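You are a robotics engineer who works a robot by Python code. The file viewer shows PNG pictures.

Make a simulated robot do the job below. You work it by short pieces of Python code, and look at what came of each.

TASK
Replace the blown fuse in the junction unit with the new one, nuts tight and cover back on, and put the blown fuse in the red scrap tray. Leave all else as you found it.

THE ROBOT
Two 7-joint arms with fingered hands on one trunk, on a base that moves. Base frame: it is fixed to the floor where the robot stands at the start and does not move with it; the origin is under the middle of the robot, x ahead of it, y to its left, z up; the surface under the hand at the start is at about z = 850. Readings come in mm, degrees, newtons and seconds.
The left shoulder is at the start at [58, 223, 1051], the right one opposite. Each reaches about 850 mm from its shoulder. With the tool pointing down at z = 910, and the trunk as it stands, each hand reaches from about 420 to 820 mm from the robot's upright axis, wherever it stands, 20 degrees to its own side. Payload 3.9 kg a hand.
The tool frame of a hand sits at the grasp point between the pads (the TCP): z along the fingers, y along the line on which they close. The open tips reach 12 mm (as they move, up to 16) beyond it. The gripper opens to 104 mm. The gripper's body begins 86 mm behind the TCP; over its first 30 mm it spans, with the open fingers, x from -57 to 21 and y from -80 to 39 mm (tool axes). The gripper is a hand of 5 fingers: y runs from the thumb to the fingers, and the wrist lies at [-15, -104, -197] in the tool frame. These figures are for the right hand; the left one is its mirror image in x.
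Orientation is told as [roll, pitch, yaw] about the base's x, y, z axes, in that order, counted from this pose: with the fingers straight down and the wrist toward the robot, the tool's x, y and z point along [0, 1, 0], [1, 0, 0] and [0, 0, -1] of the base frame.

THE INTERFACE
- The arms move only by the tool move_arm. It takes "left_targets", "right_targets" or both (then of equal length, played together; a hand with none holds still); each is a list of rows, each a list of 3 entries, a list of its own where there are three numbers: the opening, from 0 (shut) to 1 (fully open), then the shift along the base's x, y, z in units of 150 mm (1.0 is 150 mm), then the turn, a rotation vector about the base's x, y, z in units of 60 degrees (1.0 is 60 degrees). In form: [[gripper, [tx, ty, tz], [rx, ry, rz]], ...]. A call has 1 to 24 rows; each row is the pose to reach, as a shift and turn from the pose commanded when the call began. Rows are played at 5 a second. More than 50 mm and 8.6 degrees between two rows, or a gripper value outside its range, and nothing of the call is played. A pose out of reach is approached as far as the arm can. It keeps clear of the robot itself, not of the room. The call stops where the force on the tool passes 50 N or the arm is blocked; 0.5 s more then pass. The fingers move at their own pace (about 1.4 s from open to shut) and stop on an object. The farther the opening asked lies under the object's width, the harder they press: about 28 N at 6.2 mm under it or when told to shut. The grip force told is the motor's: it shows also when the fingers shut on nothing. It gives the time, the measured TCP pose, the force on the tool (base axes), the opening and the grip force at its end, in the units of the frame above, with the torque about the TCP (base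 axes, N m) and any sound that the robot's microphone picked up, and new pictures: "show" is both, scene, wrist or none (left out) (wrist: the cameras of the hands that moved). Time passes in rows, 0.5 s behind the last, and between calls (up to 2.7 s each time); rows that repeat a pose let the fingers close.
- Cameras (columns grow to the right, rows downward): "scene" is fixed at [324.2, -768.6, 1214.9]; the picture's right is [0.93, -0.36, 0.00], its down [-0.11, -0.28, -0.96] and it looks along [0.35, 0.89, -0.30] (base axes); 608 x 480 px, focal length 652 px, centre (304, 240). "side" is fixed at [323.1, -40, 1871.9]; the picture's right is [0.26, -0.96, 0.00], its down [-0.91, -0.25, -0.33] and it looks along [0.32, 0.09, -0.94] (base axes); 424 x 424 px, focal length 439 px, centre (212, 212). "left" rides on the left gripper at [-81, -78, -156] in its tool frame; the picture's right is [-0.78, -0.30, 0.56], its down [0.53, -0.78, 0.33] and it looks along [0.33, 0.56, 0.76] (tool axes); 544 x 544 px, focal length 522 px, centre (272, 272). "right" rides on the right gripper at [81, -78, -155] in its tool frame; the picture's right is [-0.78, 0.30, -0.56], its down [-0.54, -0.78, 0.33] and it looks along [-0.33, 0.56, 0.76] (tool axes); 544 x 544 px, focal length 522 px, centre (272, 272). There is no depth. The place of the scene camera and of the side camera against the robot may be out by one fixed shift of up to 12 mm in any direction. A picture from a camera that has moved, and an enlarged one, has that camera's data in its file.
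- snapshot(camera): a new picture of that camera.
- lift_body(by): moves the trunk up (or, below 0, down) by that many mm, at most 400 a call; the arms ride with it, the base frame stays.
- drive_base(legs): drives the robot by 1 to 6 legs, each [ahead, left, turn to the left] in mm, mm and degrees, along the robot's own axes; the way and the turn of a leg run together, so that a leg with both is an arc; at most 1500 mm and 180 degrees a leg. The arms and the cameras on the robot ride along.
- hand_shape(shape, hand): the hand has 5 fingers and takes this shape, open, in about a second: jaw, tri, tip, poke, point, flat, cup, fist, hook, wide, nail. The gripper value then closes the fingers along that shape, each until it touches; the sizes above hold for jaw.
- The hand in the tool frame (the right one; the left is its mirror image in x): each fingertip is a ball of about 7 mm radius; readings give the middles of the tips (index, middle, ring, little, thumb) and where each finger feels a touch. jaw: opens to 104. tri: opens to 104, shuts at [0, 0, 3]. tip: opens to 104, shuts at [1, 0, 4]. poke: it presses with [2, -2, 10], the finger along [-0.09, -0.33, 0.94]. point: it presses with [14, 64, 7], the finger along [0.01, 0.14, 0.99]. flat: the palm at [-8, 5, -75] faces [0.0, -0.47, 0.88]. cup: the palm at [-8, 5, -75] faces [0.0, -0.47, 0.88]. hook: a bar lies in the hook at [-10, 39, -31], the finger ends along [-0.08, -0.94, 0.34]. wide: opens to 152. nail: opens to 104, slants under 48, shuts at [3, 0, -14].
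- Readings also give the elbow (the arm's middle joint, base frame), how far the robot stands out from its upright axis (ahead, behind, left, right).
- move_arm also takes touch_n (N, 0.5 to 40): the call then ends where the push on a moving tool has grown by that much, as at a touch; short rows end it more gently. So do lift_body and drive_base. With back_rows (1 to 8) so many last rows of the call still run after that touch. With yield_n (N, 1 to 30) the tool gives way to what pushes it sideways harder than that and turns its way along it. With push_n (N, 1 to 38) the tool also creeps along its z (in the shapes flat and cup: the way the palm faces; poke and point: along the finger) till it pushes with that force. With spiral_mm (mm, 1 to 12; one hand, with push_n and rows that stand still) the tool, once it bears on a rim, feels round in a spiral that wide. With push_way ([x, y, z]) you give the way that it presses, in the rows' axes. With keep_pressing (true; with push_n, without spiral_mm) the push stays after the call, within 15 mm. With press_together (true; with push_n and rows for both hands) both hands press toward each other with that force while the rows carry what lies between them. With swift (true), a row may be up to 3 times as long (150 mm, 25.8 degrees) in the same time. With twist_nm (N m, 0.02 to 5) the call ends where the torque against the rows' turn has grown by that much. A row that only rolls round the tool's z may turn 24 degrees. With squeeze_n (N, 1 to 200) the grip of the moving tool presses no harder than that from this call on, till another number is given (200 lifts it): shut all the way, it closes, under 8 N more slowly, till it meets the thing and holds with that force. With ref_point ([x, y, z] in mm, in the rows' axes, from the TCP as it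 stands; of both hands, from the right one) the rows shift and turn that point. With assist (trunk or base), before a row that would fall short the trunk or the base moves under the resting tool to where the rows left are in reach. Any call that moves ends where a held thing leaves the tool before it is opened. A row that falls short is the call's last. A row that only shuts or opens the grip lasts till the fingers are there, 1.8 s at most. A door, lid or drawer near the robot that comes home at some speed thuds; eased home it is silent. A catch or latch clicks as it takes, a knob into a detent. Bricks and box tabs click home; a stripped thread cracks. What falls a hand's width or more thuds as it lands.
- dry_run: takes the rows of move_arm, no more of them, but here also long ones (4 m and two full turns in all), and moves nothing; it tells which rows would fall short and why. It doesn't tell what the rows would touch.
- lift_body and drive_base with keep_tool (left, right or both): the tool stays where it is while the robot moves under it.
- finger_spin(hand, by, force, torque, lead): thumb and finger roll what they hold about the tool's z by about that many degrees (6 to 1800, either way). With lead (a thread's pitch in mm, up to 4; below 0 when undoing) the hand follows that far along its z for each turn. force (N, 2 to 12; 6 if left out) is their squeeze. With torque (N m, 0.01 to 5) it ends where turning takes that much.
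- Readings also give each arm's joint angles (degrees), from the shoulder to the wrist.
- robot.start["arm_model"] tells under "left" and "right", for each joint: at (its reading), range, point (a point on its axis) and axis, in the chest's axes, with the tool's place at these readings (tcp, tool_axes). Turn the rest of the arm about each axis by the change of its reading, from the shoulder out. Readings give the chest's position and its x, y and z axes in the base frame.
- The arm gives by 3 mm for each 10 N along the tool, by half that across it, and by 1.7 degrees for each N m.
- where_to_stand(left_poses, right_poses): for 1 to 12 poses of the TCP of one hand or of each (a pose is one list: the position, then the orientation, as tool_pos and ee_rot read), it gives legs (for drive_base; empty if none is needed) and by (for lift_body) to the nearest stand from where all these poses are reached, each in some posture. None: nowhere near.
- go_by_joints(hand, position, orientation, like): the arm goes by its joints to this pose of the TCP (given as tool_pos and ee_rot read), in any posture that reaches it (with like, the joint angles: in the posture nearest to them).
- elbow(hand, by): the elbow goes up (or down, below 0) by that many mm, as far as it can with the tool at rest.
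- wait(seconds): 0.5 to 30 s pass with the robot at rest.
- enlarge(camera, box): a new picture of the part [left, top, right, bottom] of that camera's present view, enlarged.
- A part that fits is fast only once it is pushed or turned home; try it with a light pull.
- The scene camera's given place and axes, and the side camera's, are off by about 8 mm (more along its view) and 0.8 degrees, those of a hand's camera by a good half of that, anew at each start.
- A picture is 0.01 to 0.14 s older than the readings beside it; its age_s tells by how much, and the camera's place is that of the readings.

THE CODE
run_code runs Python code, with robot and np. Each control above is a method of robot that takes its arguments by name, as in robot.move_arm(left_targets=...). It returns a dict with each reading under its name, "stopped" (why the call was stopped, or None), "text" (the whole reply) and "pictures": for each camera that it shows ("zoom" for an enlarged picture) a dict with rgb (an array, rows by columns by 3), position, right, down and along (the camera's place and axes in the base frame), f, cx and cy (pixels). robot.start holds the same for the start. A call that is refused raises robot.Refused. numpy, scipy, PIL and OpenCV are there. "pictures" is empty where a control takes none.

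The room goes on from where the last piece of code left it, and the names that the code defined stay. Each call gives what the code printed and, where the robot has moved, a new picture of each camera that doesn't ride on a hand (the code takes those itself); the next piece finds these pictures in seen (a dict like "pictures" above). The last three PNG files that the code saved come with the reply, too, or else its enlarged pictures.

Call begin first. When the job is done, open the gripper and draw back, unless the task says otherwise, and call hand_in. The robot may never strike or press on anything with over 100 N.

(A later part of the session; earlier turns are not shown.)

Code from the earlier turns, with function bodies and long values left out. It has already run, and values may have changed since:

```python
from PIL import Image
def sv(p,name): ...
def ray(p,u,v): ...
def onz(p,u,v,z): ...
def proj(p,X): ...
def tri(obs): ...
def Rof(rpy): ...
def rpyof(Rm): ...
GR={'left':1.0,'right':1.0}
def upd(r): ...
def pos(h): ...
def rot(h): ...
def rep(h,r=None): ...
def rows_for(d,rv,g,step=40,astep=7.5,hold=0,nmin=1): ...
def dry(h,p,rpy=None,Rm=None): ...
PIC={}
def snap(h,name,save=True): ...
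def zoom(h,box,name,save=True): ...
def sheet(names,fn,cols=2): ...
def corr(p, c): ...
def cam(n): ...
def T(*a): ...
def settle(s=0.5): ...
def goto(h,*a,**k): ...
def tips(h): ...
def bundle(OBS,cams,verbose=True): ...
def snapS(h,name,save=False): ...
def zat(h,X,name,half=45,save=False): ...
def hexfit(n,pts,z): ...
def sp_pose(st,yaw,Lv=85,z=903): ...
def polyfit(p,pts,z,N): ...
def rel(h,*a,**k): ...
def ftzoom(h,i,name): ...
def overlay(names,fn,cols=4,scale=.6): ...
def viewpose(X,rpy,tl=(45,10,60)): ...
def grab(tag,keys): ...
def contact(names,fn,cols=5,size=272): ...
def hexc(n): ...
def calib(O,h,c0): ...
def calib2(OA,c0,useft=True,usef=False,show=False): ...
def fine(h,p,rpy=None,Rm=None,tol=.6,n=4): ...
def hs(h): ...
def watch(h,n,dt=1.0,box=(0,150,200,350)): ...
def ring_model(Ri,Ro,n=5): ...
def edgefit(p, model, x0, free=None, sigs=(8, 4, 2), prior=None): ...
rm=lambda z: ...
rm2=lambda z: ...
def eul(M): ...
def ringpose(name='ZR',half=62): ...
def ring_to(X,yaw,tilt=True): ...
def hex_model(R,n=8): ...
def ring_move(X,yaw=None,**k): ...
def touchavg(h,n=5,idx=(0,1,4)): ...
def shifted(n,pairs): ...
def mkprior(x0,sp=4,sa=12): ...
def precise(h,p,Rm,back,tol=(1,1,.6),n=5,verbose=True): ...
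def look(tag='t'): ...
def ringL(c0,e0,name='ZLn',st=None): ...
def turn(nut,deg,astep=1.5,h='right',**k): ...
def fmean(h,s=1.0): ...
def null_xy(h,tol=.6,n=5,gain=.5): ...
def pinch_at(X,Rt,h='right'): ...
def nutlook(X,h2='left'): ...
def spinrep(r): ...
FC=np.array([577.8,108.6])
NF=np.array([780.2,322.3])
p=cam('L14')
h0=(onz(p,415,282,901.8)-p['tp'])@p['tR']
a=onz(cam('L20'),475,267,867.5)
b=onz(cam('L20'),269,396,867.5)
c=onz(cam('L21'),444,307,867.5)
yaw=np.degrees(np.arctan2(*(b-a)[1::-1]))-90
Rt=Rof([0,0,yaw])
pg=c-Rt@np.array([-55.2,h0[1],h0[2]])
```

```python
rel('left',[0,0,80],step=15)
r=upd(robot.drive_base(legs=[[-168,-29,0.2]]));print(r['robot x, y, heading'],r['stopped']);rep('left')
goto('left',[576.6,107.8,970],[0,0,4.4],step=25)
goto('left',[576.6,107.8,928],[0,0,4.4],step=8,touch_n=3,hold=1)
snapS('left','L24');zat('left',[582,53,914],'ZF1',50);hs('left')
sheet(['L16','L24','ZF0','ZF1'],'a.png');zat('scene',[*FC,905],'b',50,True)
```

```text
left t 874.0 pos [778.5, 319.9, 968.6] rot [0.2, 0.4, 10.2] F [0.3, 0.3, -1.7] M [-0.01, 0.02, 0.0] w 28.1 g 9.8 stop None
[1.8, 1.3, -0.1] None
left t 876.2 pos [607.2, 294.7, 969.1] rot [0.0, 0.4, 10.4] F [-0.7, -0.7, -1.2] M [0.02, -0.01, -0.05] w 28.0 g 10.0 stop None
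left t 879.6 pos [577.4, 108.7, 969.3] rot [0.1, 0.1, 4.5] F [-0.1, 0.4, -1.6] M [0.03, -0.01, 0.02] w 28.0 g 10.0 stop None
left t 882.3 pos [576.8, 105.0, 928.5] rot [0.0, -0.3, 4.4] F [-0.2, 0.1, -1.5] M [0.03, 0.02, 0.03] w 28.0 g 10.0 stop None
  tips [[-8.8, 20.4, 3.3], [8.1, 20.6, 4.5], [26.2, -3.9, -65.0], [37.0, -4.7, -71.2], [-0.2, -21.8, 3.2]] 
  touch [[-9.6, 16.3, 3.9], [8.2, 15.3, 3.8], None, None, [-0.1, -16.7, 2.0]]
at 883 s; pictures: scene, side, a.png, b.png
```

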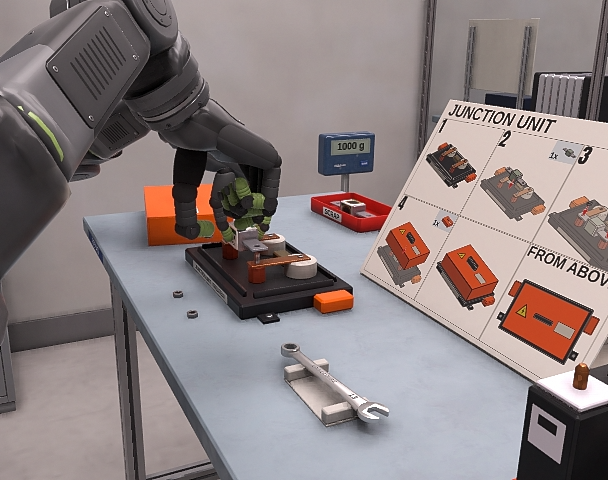

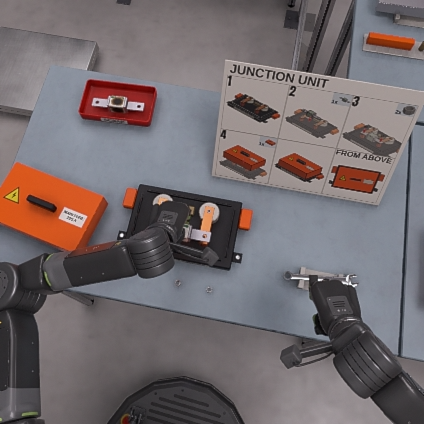

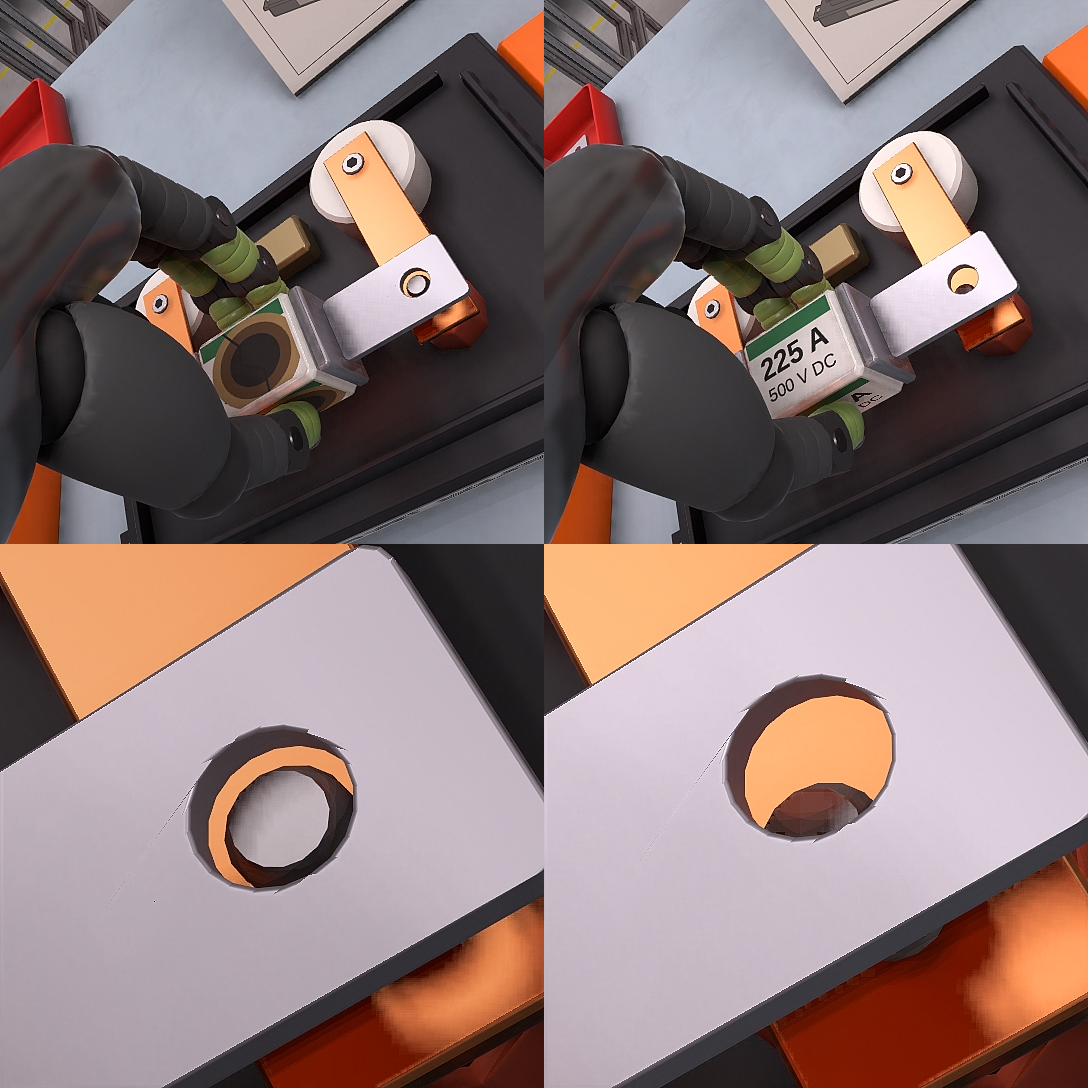

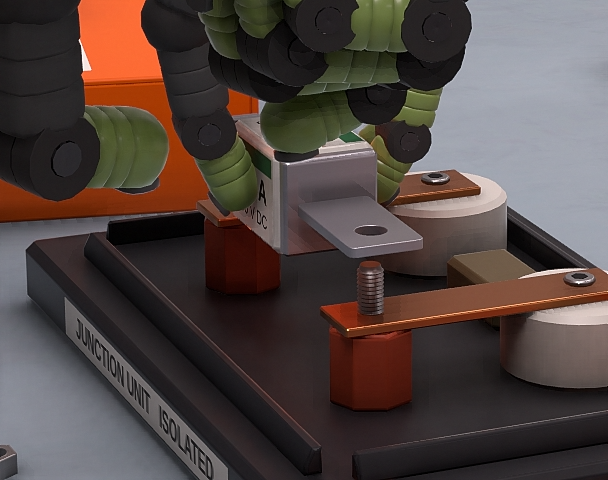

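```python
def blade(n,hole,e1,e2,tz):
    p=cam(n);z=p['tp'][2]-tz
    H=onz(p,*hole,z);ang=[]
    for e in(e1,e2):
        a,b=onz(p,*e[0],z),onz(p,*e[1],z);ang.append(np.degrees(np.arctan2(*(a-b)[1::-1]))-90)
    print(n,'hole',H,'yaw',np.round(ang,2).tolist(),'tool',(H-p['tp'])@p['tR']);return H,np.mean(ang)
H0,y0=blade('ZF0',(272,264),[(0,228),(355,0)],[(160,541),(543,323)],2.7)
S0_=onz(cam('ZF0'),277,272,914);print('stud',S0_)
H1,y1=blade('ZF1',(266,213),[(0,208),(322,0)],[(93,541),(543,285)],2.6)
for n,uv in (('L16',[(352,162),(160,303)]),('L24',[(357,174),(167,309)])):
    a,b=[onz(cam(n),*x,901) for x in uv];print(n,a,b,np.degrees(np.arctan2(*(b-a)[1::-1]))-90)
```

```text
ZF0 hole [580.1  51.8 919.4] yaw [4.34, 3.66] tool [-56.3  -0.7   2.8]
stud [582.   52.7 914. ]
ZF1 hole [580.4  50.  925.6] yaw [4.9, 3.91] tool [-54.6  -1.3   2.7]
L16 [650.1  57.7 901. ] [642.  169.9 901. ] 4.151101953635674
L24 [648.6  59.1 901. ] [641.1 171.7 901. ] 3.7809407771042345
at 883 s; pictures: none, as the robot has not moved
```

```python
S1_=onz(cam('ZF1'),268,294,914);print(S1_,H1)
print(PIC['ZF0']['tp'],PIC['ZF0']['position'],PIC['L16']['position'],PIC['ZF1']['tp'],PIC['ZF1']['position'])
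d=S1_-H1
pg=pos('left')+[d[0],d[1],0];pg[2]=921.5
Rt=Rof([0,0,4.3])
goto('left',pg,Rm=Rt,step=2,touch_n=2,hold=1)
settle();zat('left',[582,53,914],'ZF1',50,True);zat('scene',[*FC,905],'b',40,True);print(pos('left'),pg)
```

```text
[581.2  54.  914. ] [580.4  50.  925.6]
[576.4 108.  922.1] [ 505.8   19.6 1077.4] [ 505.8   19.6 1077.4] [577.5 104.5 928.2] [ 505.3   19.1 1083.8]
left t 884.9 pos [577.4, 109.2, 923.6] rot [0.4, 0.3, 4.4] F [0.2, 0.0, -1.7] M [0.01, 0.0, 0.02] w 28.0 g 9.9 stop None
[577.5 109.3 923.6] [578.3 108.5 921.5]
at 885 s; pictures: scene, side, ZF1.png, b.png
```

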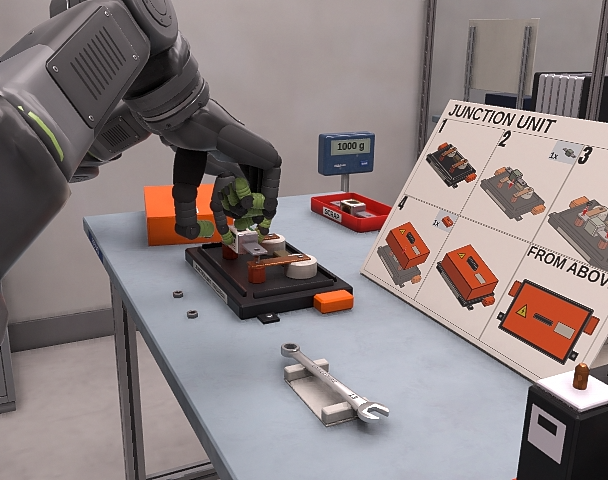

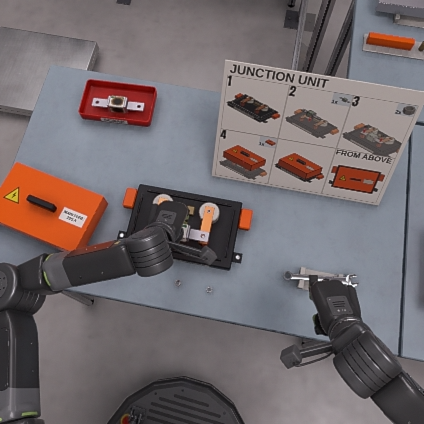

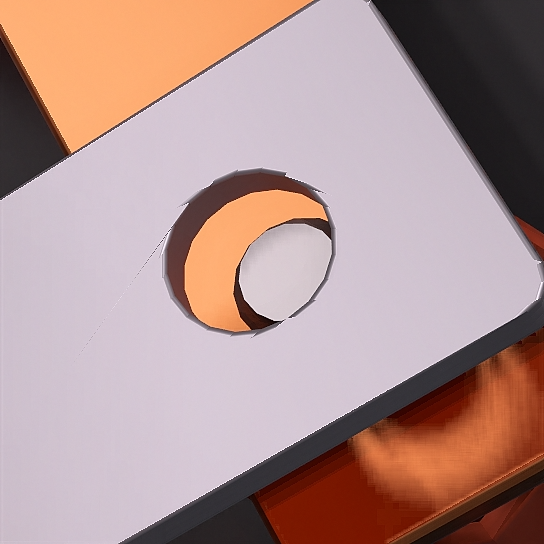

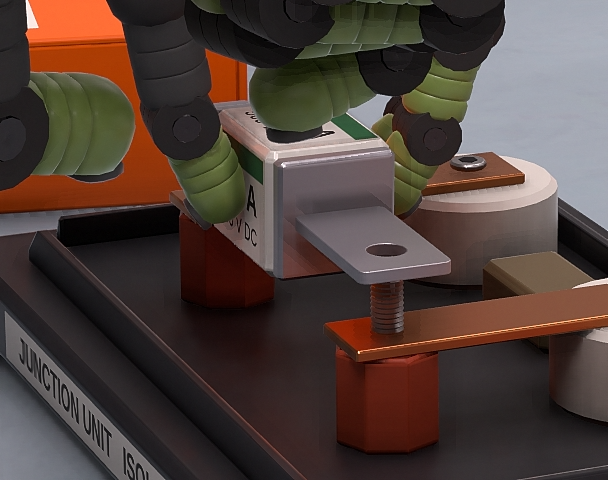

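```python
H1,y1=blade('ZF1',(249,251),[(0,199),(315,0)],[(120,542),(543,292)],2.6)
S1_=onz(cam('ZF1'),286,272,914);d=S1_-H1;print(d)
r=rel('left',[d[0]*.7,d[1]*.7,-3],step=1.5,touch_n=2,hold=1)
ims=[zat('left',[582,53,914],'ZF1',50)['rgb']]
r=rel('left',[0,0,-8],step=1,touch_n=2.5,hold=2);hs('left')
ims.append(zat('left',[582,53,914],'ZF2',50)['rgb']);ims.append(snap('left','L25',False)['rgb'])
Image.fromarray(np.hstack(ims)).save('a.png');zat('scene',[*FC,905],'b',40,True)
```

```text
ZF1 hole [580.7  52.4 921. ] yaw [3.82, 4.66] tool [-56.9  -1.2   2.2]
[ 1.  -0.2 -7. ]
left t 886.4 pos [578.5, 109.1, 918.2] rot [0.4, 0.3, 4.4] F [0.0, -0.8, -1.7] M [0.01, -0.01, -0.01] w 28.0 g 10.0 stop None
left t 888.6 pos [578.9, 109.6, 912.0] rot [0.4, 0.3, 4.4] F [0.0, -0.2, -1.5] M [0.01, 0.0, 0.0] w 28.0 g 10.0 stop None
  tips [[-8.8, 20.4, 3.3], [8.1, 20.6, 4.5], [26.2, -3.9, -65.0], [37.0, -4.7, -71.2], [-0.2, -21.8, 3.2]] 
  touch [[-9.0, 16.4, 4.5], [8.2, 15.7, 3.5], None, None, [0.5, -16.4, 2.6]]
at 889 s; pictures: scene, side, a.png, b.png
```

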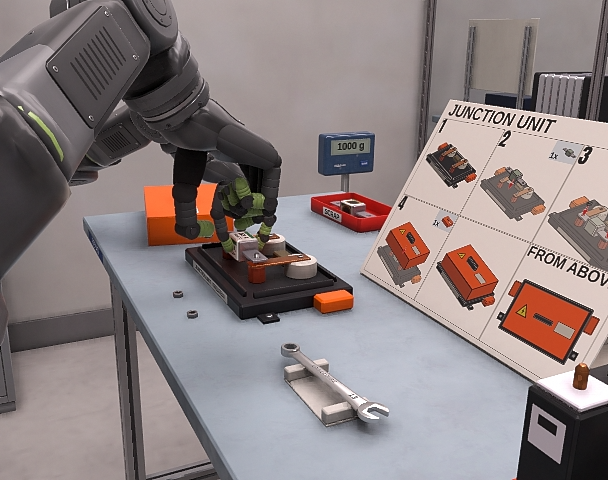

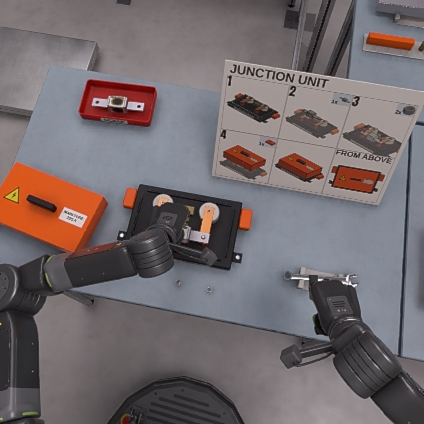

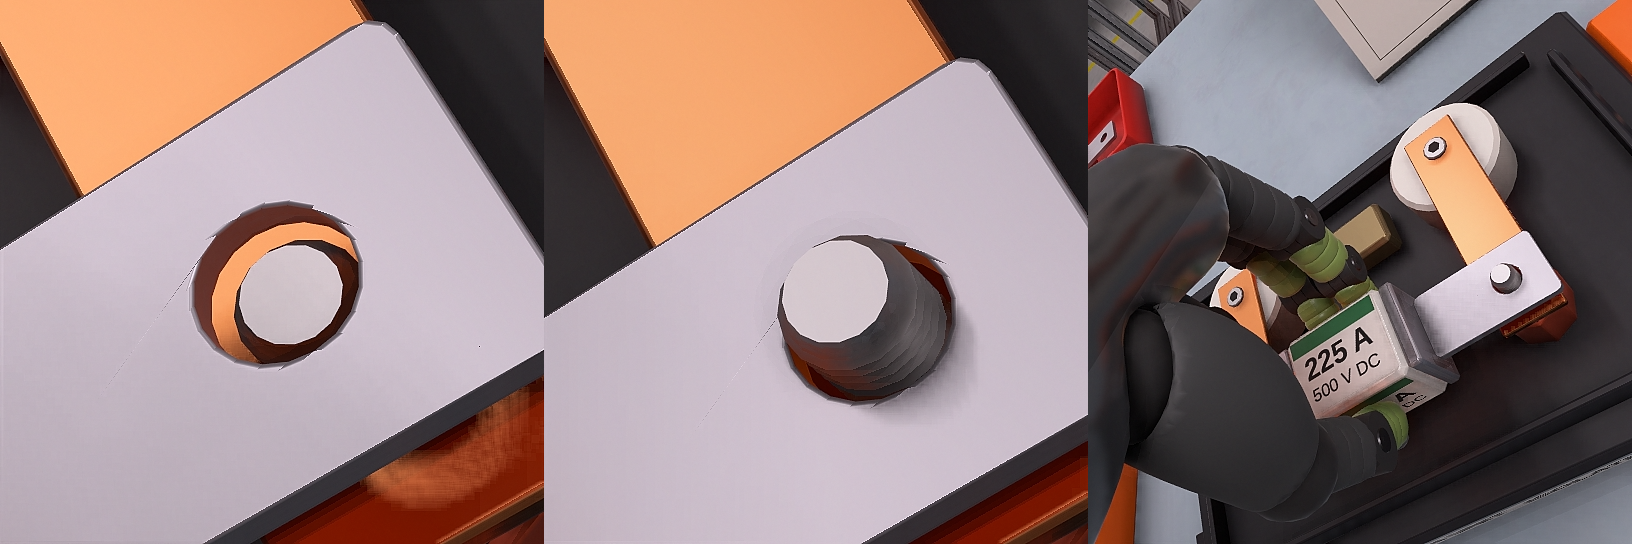

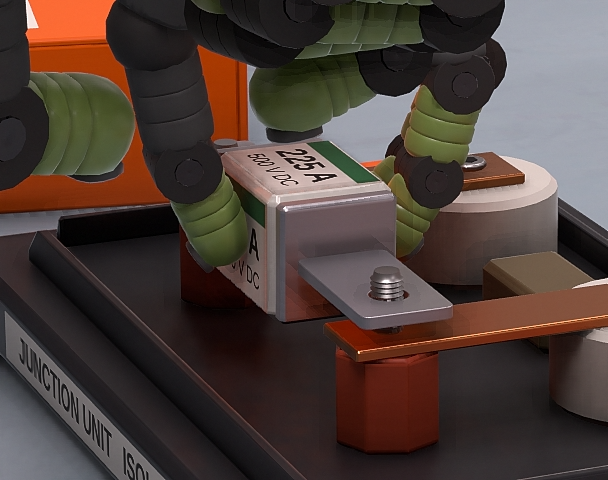

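```python
r=rel('left',[0,0,-11],step=1,touch_n=3,hold=1);hs('left');print(fmean('left'))
rel('left',g=0.5,hold=1,quiet=True)
rel('left',[0,0,55],step=8,touch_n=4)
goto('left',[560,200,965],[0,0,-75],g=0.8)
snapS('left','L26',True);zat('scene',[*FC,905],'b',45,True)
```

```text
left t 891.2 pos [578.0, 109.8, 905.2] rot [0.4, 0.3, 4.4] F [-0.3, -0.2, -1.5] M [-0.01, 0.0, 0.01] w 27.6 g 9.8 stop stopped in row 10 (left hand): the force on the tool changed by as much as was asked; the commanded pose now lies on the row's line, as far along as the tool got
  tips [[-8.2, 19.5, 4.4], [8.1, 20.6, 4.5], [24.5, -4.6, -65.2], [37.0, -4.7, -71.2], [-0.2, -21.8, 3.2]] 
  touch [[-8.4, 15.8, 3.4], [7.7, 15.7, 3.6], None, None, [-0.2, -16.0, 3.3]]
[ 0.  -0.2 -0.7]
left t 896.7 pos [577.1, 110.4, 958.8] rot [0.4, 0.3, 4.4] F [0.4, -0.1, 0.4] M [0.01, -0.01, 0.03] w 51.4 g 0.1 stop None
left t 899.9 pos [560.4, 198.9, 965.2] rot [-0.1, -0.1, -75.4] F [0.3, -0.3, -0.3] M [0.01, 0.03, 0.01] w 82.6 g 0.0 stop None
at 901 s; pictures: scene, side, L26.png, b.png
```

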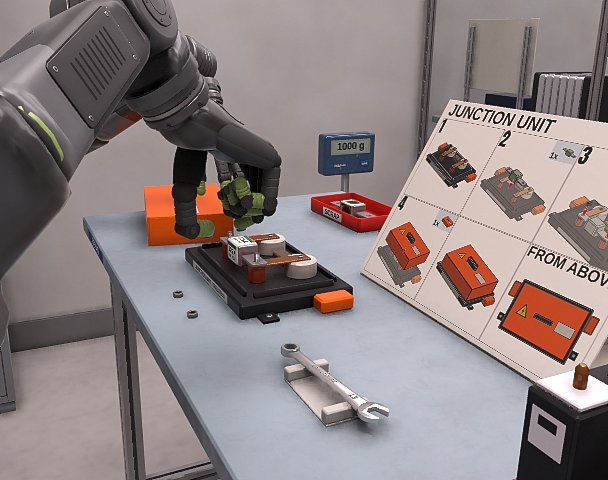

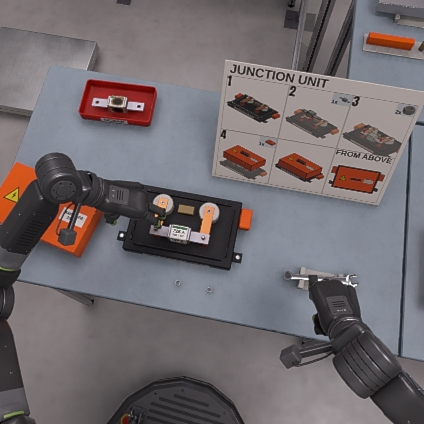

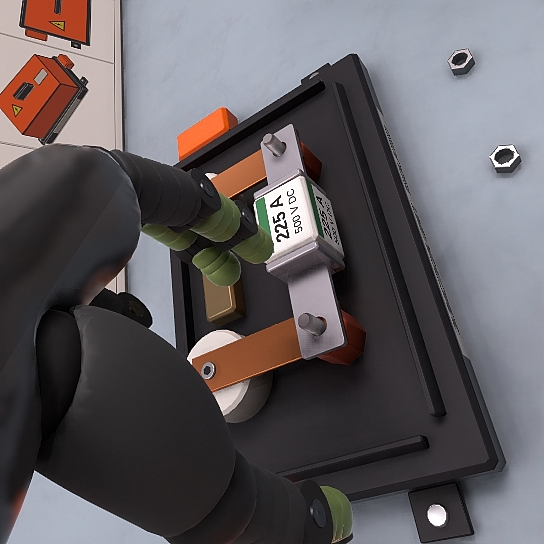

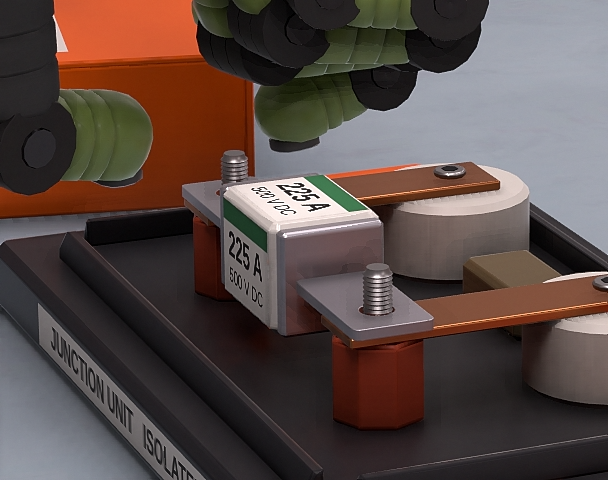

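```python
Rt=Rof([0,0,4.3])
goto('right',pinch_at([478,10,950],Rt),Rm=Rt,g=23/104,step=30)
goto('right',pinch_at([478,10,880],Rt),Rm=Rt,step=15,hold=1);settle()
HM=hex_model(7.3);hm=lambda z:HM
def nut_model():
    P1,N1=hex_model(7.35);t=np.radians(np.arange(0,360,10));c=np.c_[np.cos(t),np.sin(t),0*t]
    return np.vstack([P1,c*4.1]),np.vstack([N1,c])
NM=nut_model();nm=lambda z:NM
def nutfit(n,X0,free=(0,1,5),tilt=(0,0)):
    p=cam(n);best=None
    for dx in (-2,0,2):
      for dy in (-2,0,2):
        for a in (10,40):
            x,sc,im=edgefit(p,nm,[X0[0]+dx,X0[1]+dy,X0[2],*tilt,a],free=(0,1,5),sigs=(8,3))
            if best is None or sc>best[1]:best=(x,sc,im)
    x,sc,im=edgefit(p,nm,best[0],free=free,sigs=(3,2),prior=mkprior(best[0]))
    print(n,'nut',np.round(x[:5],1).tolist(),'corner',round(x[5]%60,1),'score',round(sc,1));return x,im
zat('right',[478,10,854],'NH2',50);x,im=nutfit('NH2',[478,10,856.5]);Image.fromarray(im).save('a.png')
zat('left',[478,10,854],'NH3',30);x2,im2=nutfit('NH3',[478,10,856.5]);Image.fromarray(np.hstack([im,im2])).save('a.png')
```

```text
right t 903.3 pos [477.3, 8.0, 935.0] rot [0.0, 0.1, 4.1] F [-0.3, 0.2, -0.4] M [-0.01, 0.02, -0.02] w 23.8 g 0.0 stop None
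right t 905.3 pos [479.4, 6.1, 867.4] rot [0.0, 0.1, 4.2] F [0.3, -0.4, -0.4] M [0.05, 0.01, 0.01] w 23.8 g 0.1 stop None
NH2 nut [479.0, 11.3, 856.5, 0.0, 0.0] corner 35.4 score 3.3
NH3 nut [479.6, 12.0, 856.5, 0.0, 0.0] corner 34.6 score 3.8
at 906 s; pictures: scene, side, a.png
```

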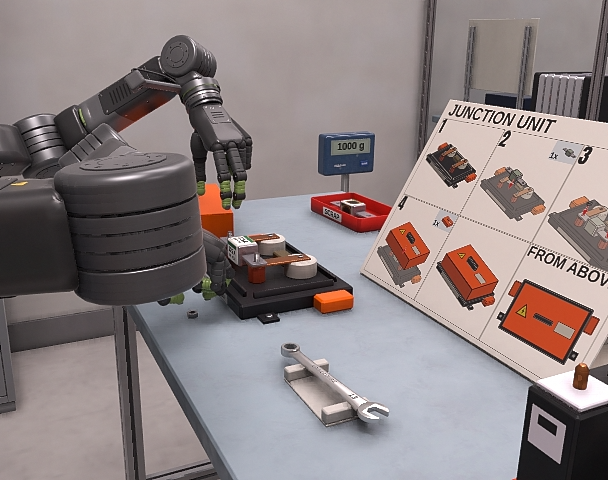

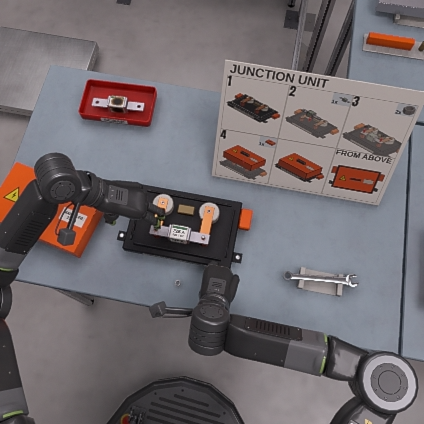

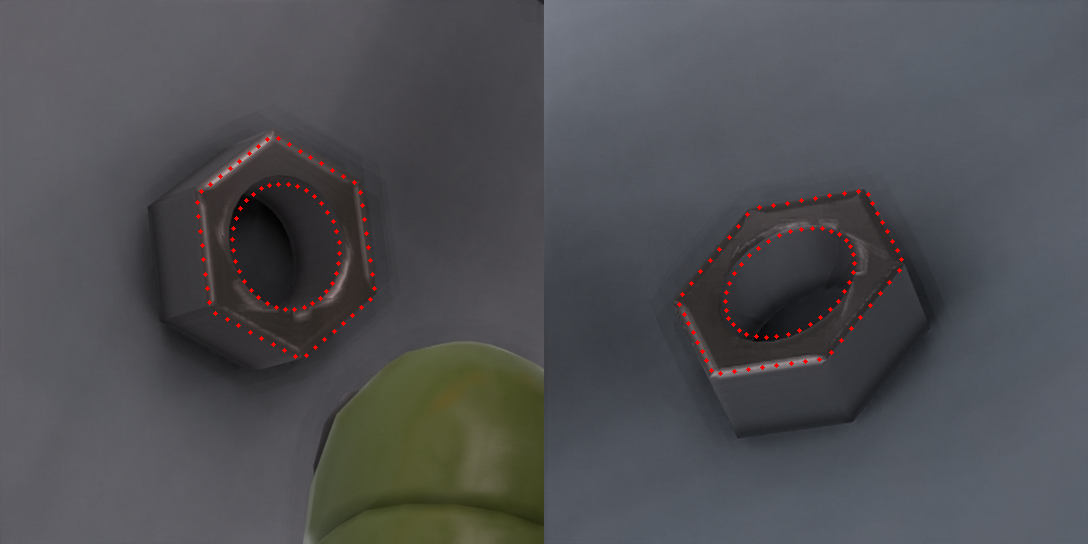

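```python
def pick_nut(c,yaw):
    Rt=Rof([0,0,yaw])
    pt=pinch_at([*c,862],Rt)
    goto('right',pt,Rm=Rt,step=4,touch_n=2.5,hold=1)
    precise('right',pt,Rt,[0,0,5],tol=(.6,.9,1),n=5)
    r=upd(robot.move_arm(right_targets=[[GR['right'],[0,0,0],[0,0,0]]]*12,push_n=3));rep('right');hs('right')
    a=nutlook([*c,856])
    GR['right']=0.0
    r=upd(robot.move_arm(right_targets=[[0.0,[0,0,0],[0,0,0]]]*6,push_n=3,squeeze_n=5));rep('right');hs('right')
    b=nutlook([*c,856])
    rel('right',[0,0,16],step=8,hold=1);hs('right')
    c_=nutlook([*c,872])
    Image.fromarray(np.hstack([a,b,c_])).save('a.png')
pick_nut([479.2,11.5],5)
```

```text
right t 907.7 pos [480.8, 8.0, 846.7] rot [-0.4, -0.3, 4.8] F [1.4, 0.1, 0.0] M [-0.01, 0.02, 0.0] w 23.8 g 0.0 stop None
  err(tool) [ 0.  -0.8 -0.9] rv [0.3 0.3 0.2]
right t 910.8 pos [479.8, 7.5, 842.9] rot [-0.2, -0.5, 4.9] F [-1.0, -0.4, 3.9] M [0.0, -0.13, -0.03] w 23.4 g 0.1 stop None
  tips [[1.8, 19.2, -13.9], [-8.5, -3.9, -47.3], [-25.0, -7.4, -55.1], [-36.8, -8.2, -61.9], [2.0, -19.3, -15.0]] 
  touch [[-1.1, 46.9, -27.9], None, None, None, None]
right t 912.8 pos [481.3, 8.6, 843.4] rot [-0.2, -0.4, 4.9] F [1.3, 0.7, 3.4] M [0.02, -0.07, 0.0] w 10.8 g 4.8 stop None
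  tips [[3.7, 10.7, -14.6], [-8.5, -4.2, -54.8], [-24.0, -7.7, -62.3], [-36.2, -7.1, -67.5], [2.6, -13.1, -16.5]] 
  touch [[4.3, 9.8, -9.8], None, None, None, [3.0, -7.1, -13.8]]
right t 913.6 pos [479.9, 7.4, 858.0] rot [-0.2, -0.2, 4.8] F [0.6, 0.4, 0.0] M [0.0, 0.01, 0.0] w 10.4 g 4.9 stop None
  tips [[3.0, 11.1, -14.6], [-8.9, -3.2, -56.2], [-25.6, -5.0, -63.9], [-36.1, -5.6, -68.9], [2.6, -13.1, -16.5]] 
  touch [[2.0, 5.0, -11.9], None, None, None, [2.6, -7.2, -13.2]]
at 914 s; pictures: scene, side, a.png
```

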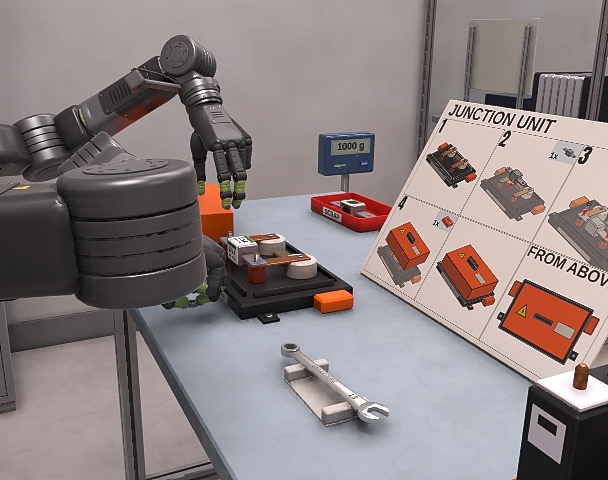

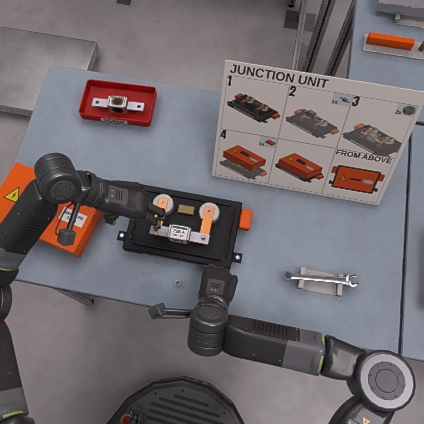

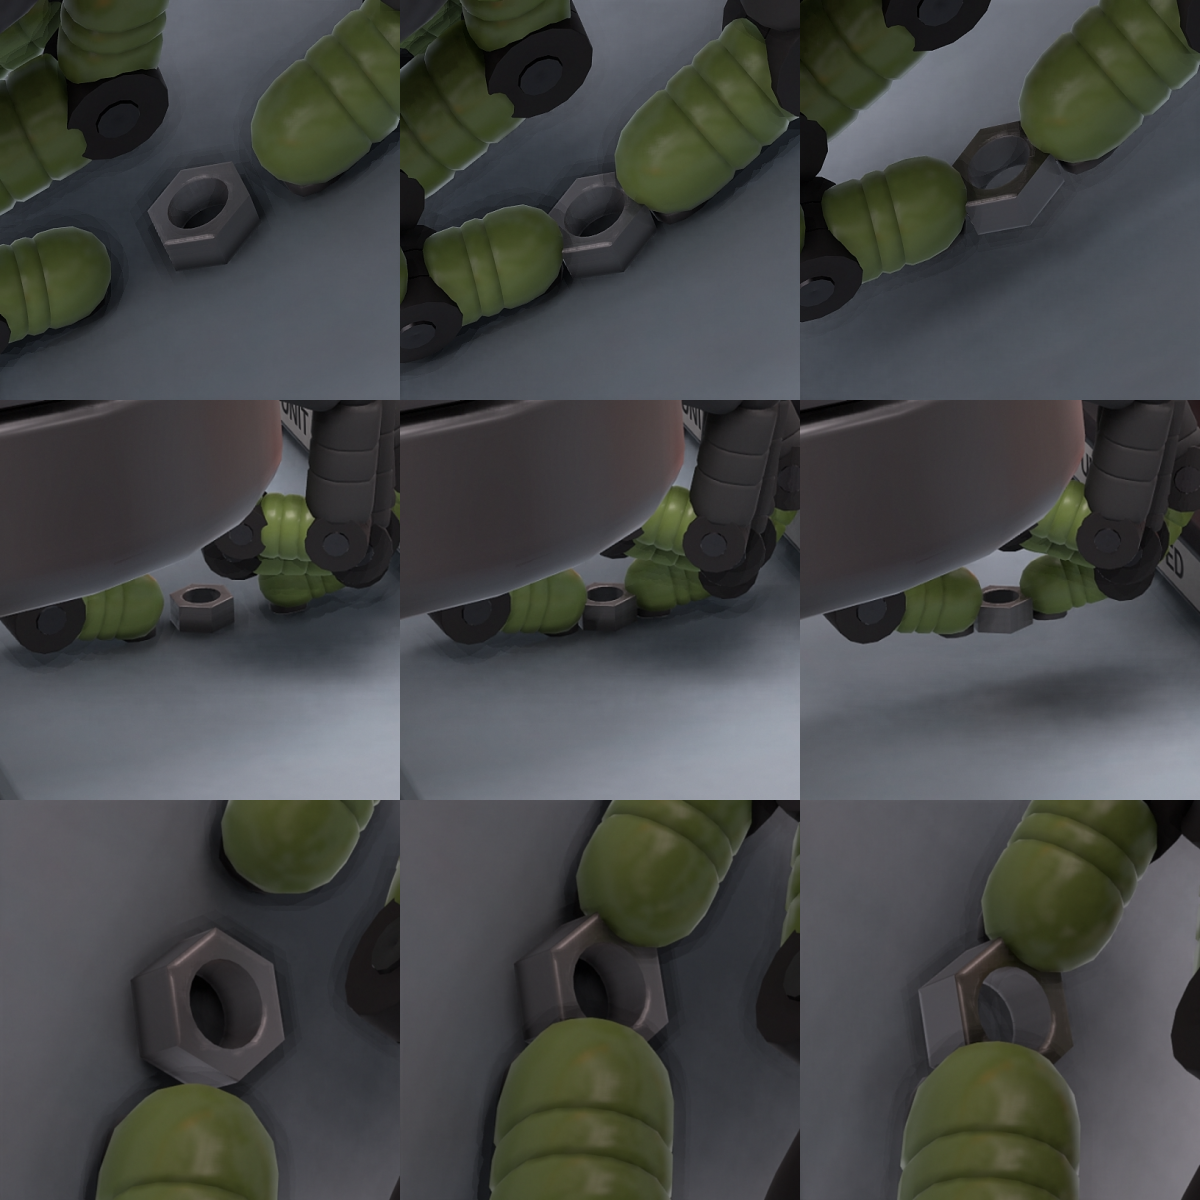

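```python
Rt=Rof([0,0,4.8]);NT=np.array([2.7,-1.0,-5.3])
stR=np.array([581.8,52.9]);stL=np.array([574.3,164.0])
rel('right',[0,0,70],step=10);hs('right')
goto('right',np.array([*stR,935])-Rt@NT,Rm=Rt,step=14)
goto('right',np.array([*stR,918.5])-Rt@NT,Rm=Rt,step=4,hold=1,touch_n=2);settle();hs('right')
def big3(X,fn='a.png',h2='left'):
    a=zat(h2,X,'ZLn',32)['rgb'];b=zat('scene',X,'ZSn',22)['rgb'];c=zat('right',X,'ZRn',50)['rgb']
    Image.fromarray(np.hstack([a,np.pad(b,((0,64),(0,0),(0,0)))[:,32:576],c])).save(fn)
big3([*stR,917])
```

```text
right t 915.5 pos [479.9, 8.6, 926.9] rot [-0.2, -0.2, 4.8] F [-0.6, -0.3, 0.9] M [0.01, 0.05, -0.03] w 10.4 g 5.3 stop None
  tips [[3.0, 11.1, -14.6], [-8.9, -3.2, -56.2], [-25.6, -5.0, -63.9], [-36.1, -5.6, -68.9], [2.6, -13.1, -16.5]] 
  touch [[1.8, 5.6, -11.9], None, None, None, [2.4, -6.8, -14.3]]
right t 918.1 pos [583.7, 51.8, 929.4] rot [0.0, -0.1, 5.3] F [0.0, 0.3, 0.1] M [0.01, 0.0, 0.0] w 8.4 g 4.5 stop None
right t 920.0 pos [583.4, 47.8, 913.5] rot [0.1, 0.3, 4.8] F [-1.0, -0.6, -0.1] M [-0.01, 0.01, 0.02] w 8.4 g 5.1 stop None
  tips [[3.8, 11.4, -14.6], [-8.9, -3.2, -56.2], [-25.6, -5.0, -63.9], [-36.1, -5.6, -68.9], [3.3, -12.1, -14.2]] 
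  touch [[0.6, 6.4, -9.5], None, None, None, [3.2, -7.8, -11.8]]
at 921 s; pictures: scene, side, a.png
```

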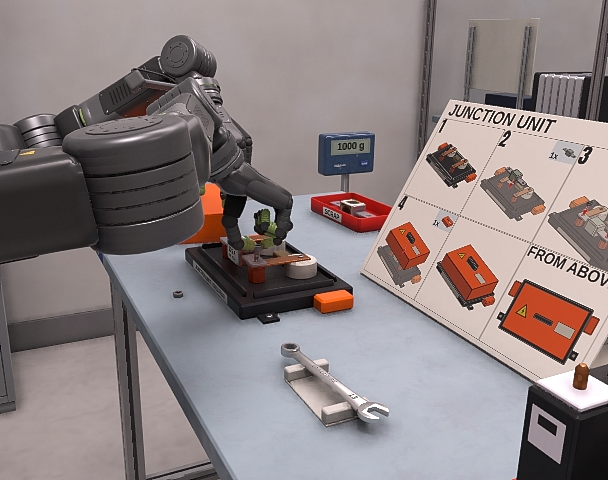

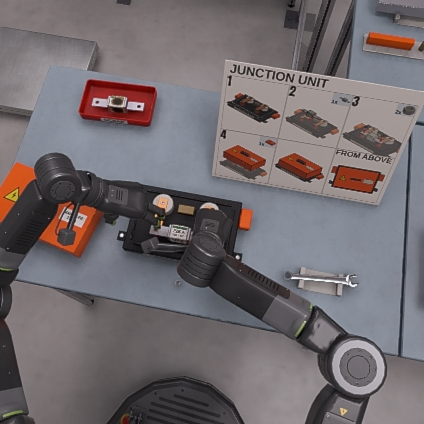

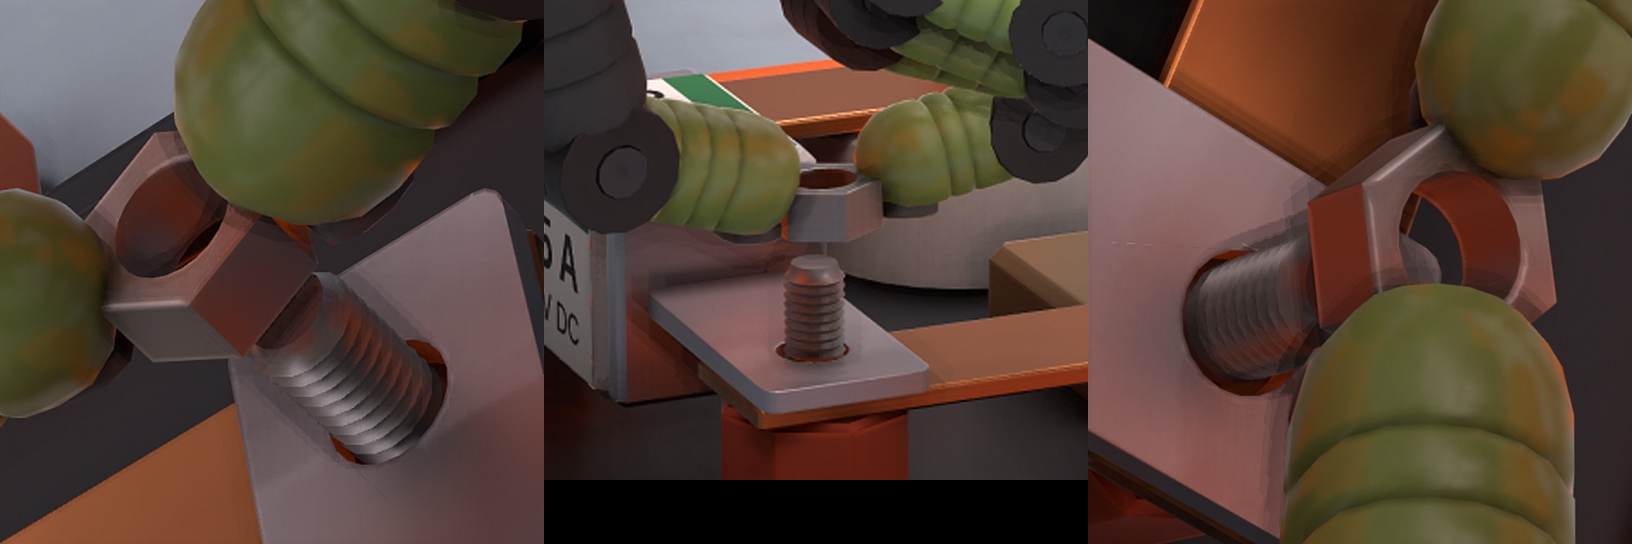

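```python
def relpos(ref_obs,obj_obs,Xref):
    obs=[]
    for (n,u,v),(n2,u2,v2) in zip(ref_obs,obj_obs):
        p=dict(cam(n));o,dd=ray(p,u,v);Y=o+dd*((Xref-o)@dd);p['position']=p['position']+(Xref-Y);obs.append((p,u2,v2))
    X,e=tri(obs);print('rel',X-Xref,[x.tolist() for x in e]);return X-Xref
d=relpos([('ZLn',385,402),('ZSn',301,351),('ZRn',155,322)],[('ZLn',172,215),('ZSn',315,178),('ZRn',375,248)],np.array([*stR,901.8]))
```

```text
rel [ 1.6 -1.2 23.2] [[-5.7, -0.0], [-2.8, 2.7], [0.8, -1.6]]
at 921 s; pictures: none, as the robot has not moved
```

```python
pg=pos('right')-[d[0],d[1],2.3]
precise('right',pg,Rt,[0,0,4],tol=(.5,.5,.9),n=6);hs('right')
big3([*stR,915])
```

```text
err(tool) [ 1.3 -1.5  2.4] rv [-0.1 -0.3  0. ]
  err(tool) [-1.7 -0.3  0.8] rv [0.1 0.1 0. ]
  err(tool) [-0.1 -0.9 -0.4] rv [0.1 0.1 0. ]
  err(tool) [ 1.  -0.6  0.3] rv [0.1 0.1 0. ]
  err(tool) [-0.3  0.6 -1.4] rv [ 0.  -0.4  0. ]
  err(tool) [0.3 1.4 0. ] rv [-0.2  0.2 -0. ]
  tips [[3.8, 11.4, -14.6], [-8.9, -3.2, -56.2], [-25.6, -5.0, -63.9], [-36.1, -5.6, -68.9], [4.4, -13.0, -14.9]] 
  touch [[2.5, 5.5, -10.3], None, None, None, [3.2, -6.6, -12.0]]
at 930 s; pictures: scene, side, a.png
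```

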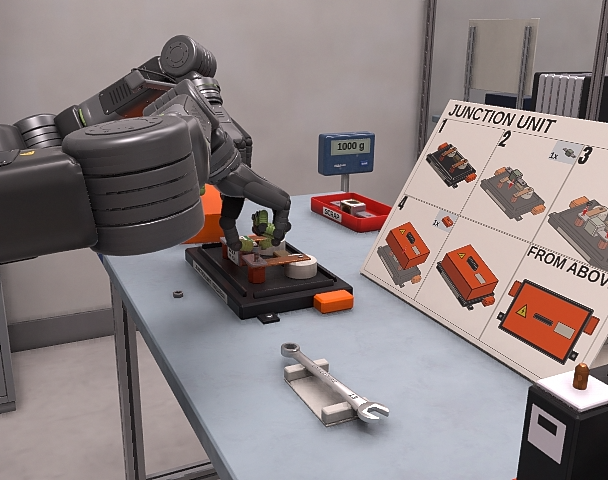

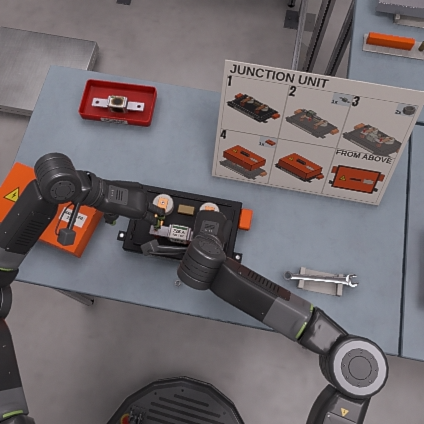

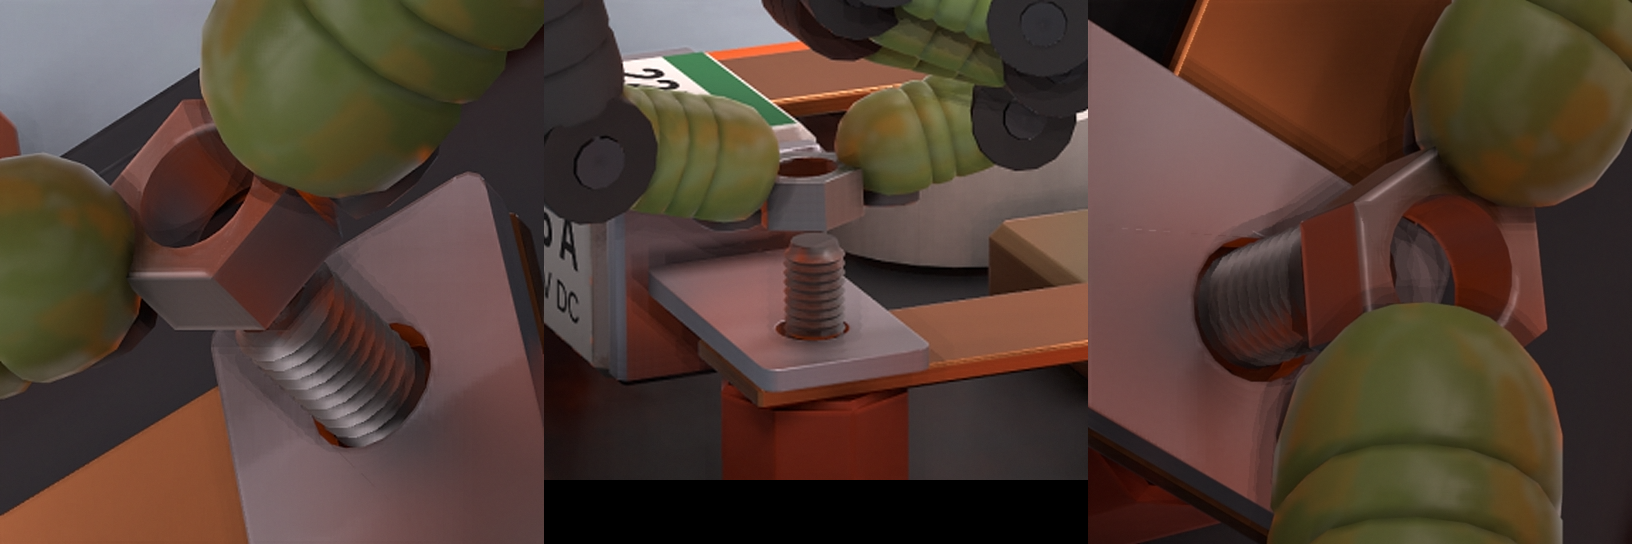

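```python
d=relpos([('ZLn',367,385),('ZSn',301,328),('ZRn',165,308)],[('ZLn',198,185),('ZSn',295,167),('ZRn',363,272)],np.array([*stR,901.8]))
r=rel('right',[-d[0]*.8,-d[1]*.8,-1.5],step=.7,touch_n=1.5,hold=1)
big3([*stR,915],'b.png')
r=rel('right',[0,0,-4.5],step=.6,touch_n=1.8,hold=1);hs('right')
big3([*stR,915])
```

```text
rel [-1.1 -1.5 22. ] [[-4.5, -0.0], [-2.7, 2.5], [1.3, -1.9]]
right t 931.3 pos [582.6, 50.3, 910.4] rot [0.2, -0.2, 4.8] F [-0.2, 1.0, -0.3] M [0.01, -0.04, 0.01] w 8.4 g 4.9 stop None
right t 933.4 pos [582.2, 49.1, 906.3] rot [0.2, -0.2, 4.8] F [-0.3, -0.8, -0.2] M [-0.04, 0.0, 0.0] w 8.5 g 5.8 stop None
  tips [[3.8, 11.4, -14.6], [-8.9, -3.2, -56.2], [-25.6, -5.0, -63.9], [-36.1, -5.6, -68.9], [4.4, -13.0, -14.9]] 
  touch [[2.3, 5.7, -10.3], None, None, None, [2.8, -6.6, -11.0]]
at 933 s; pictures: scene, side, b.png, a.png
```

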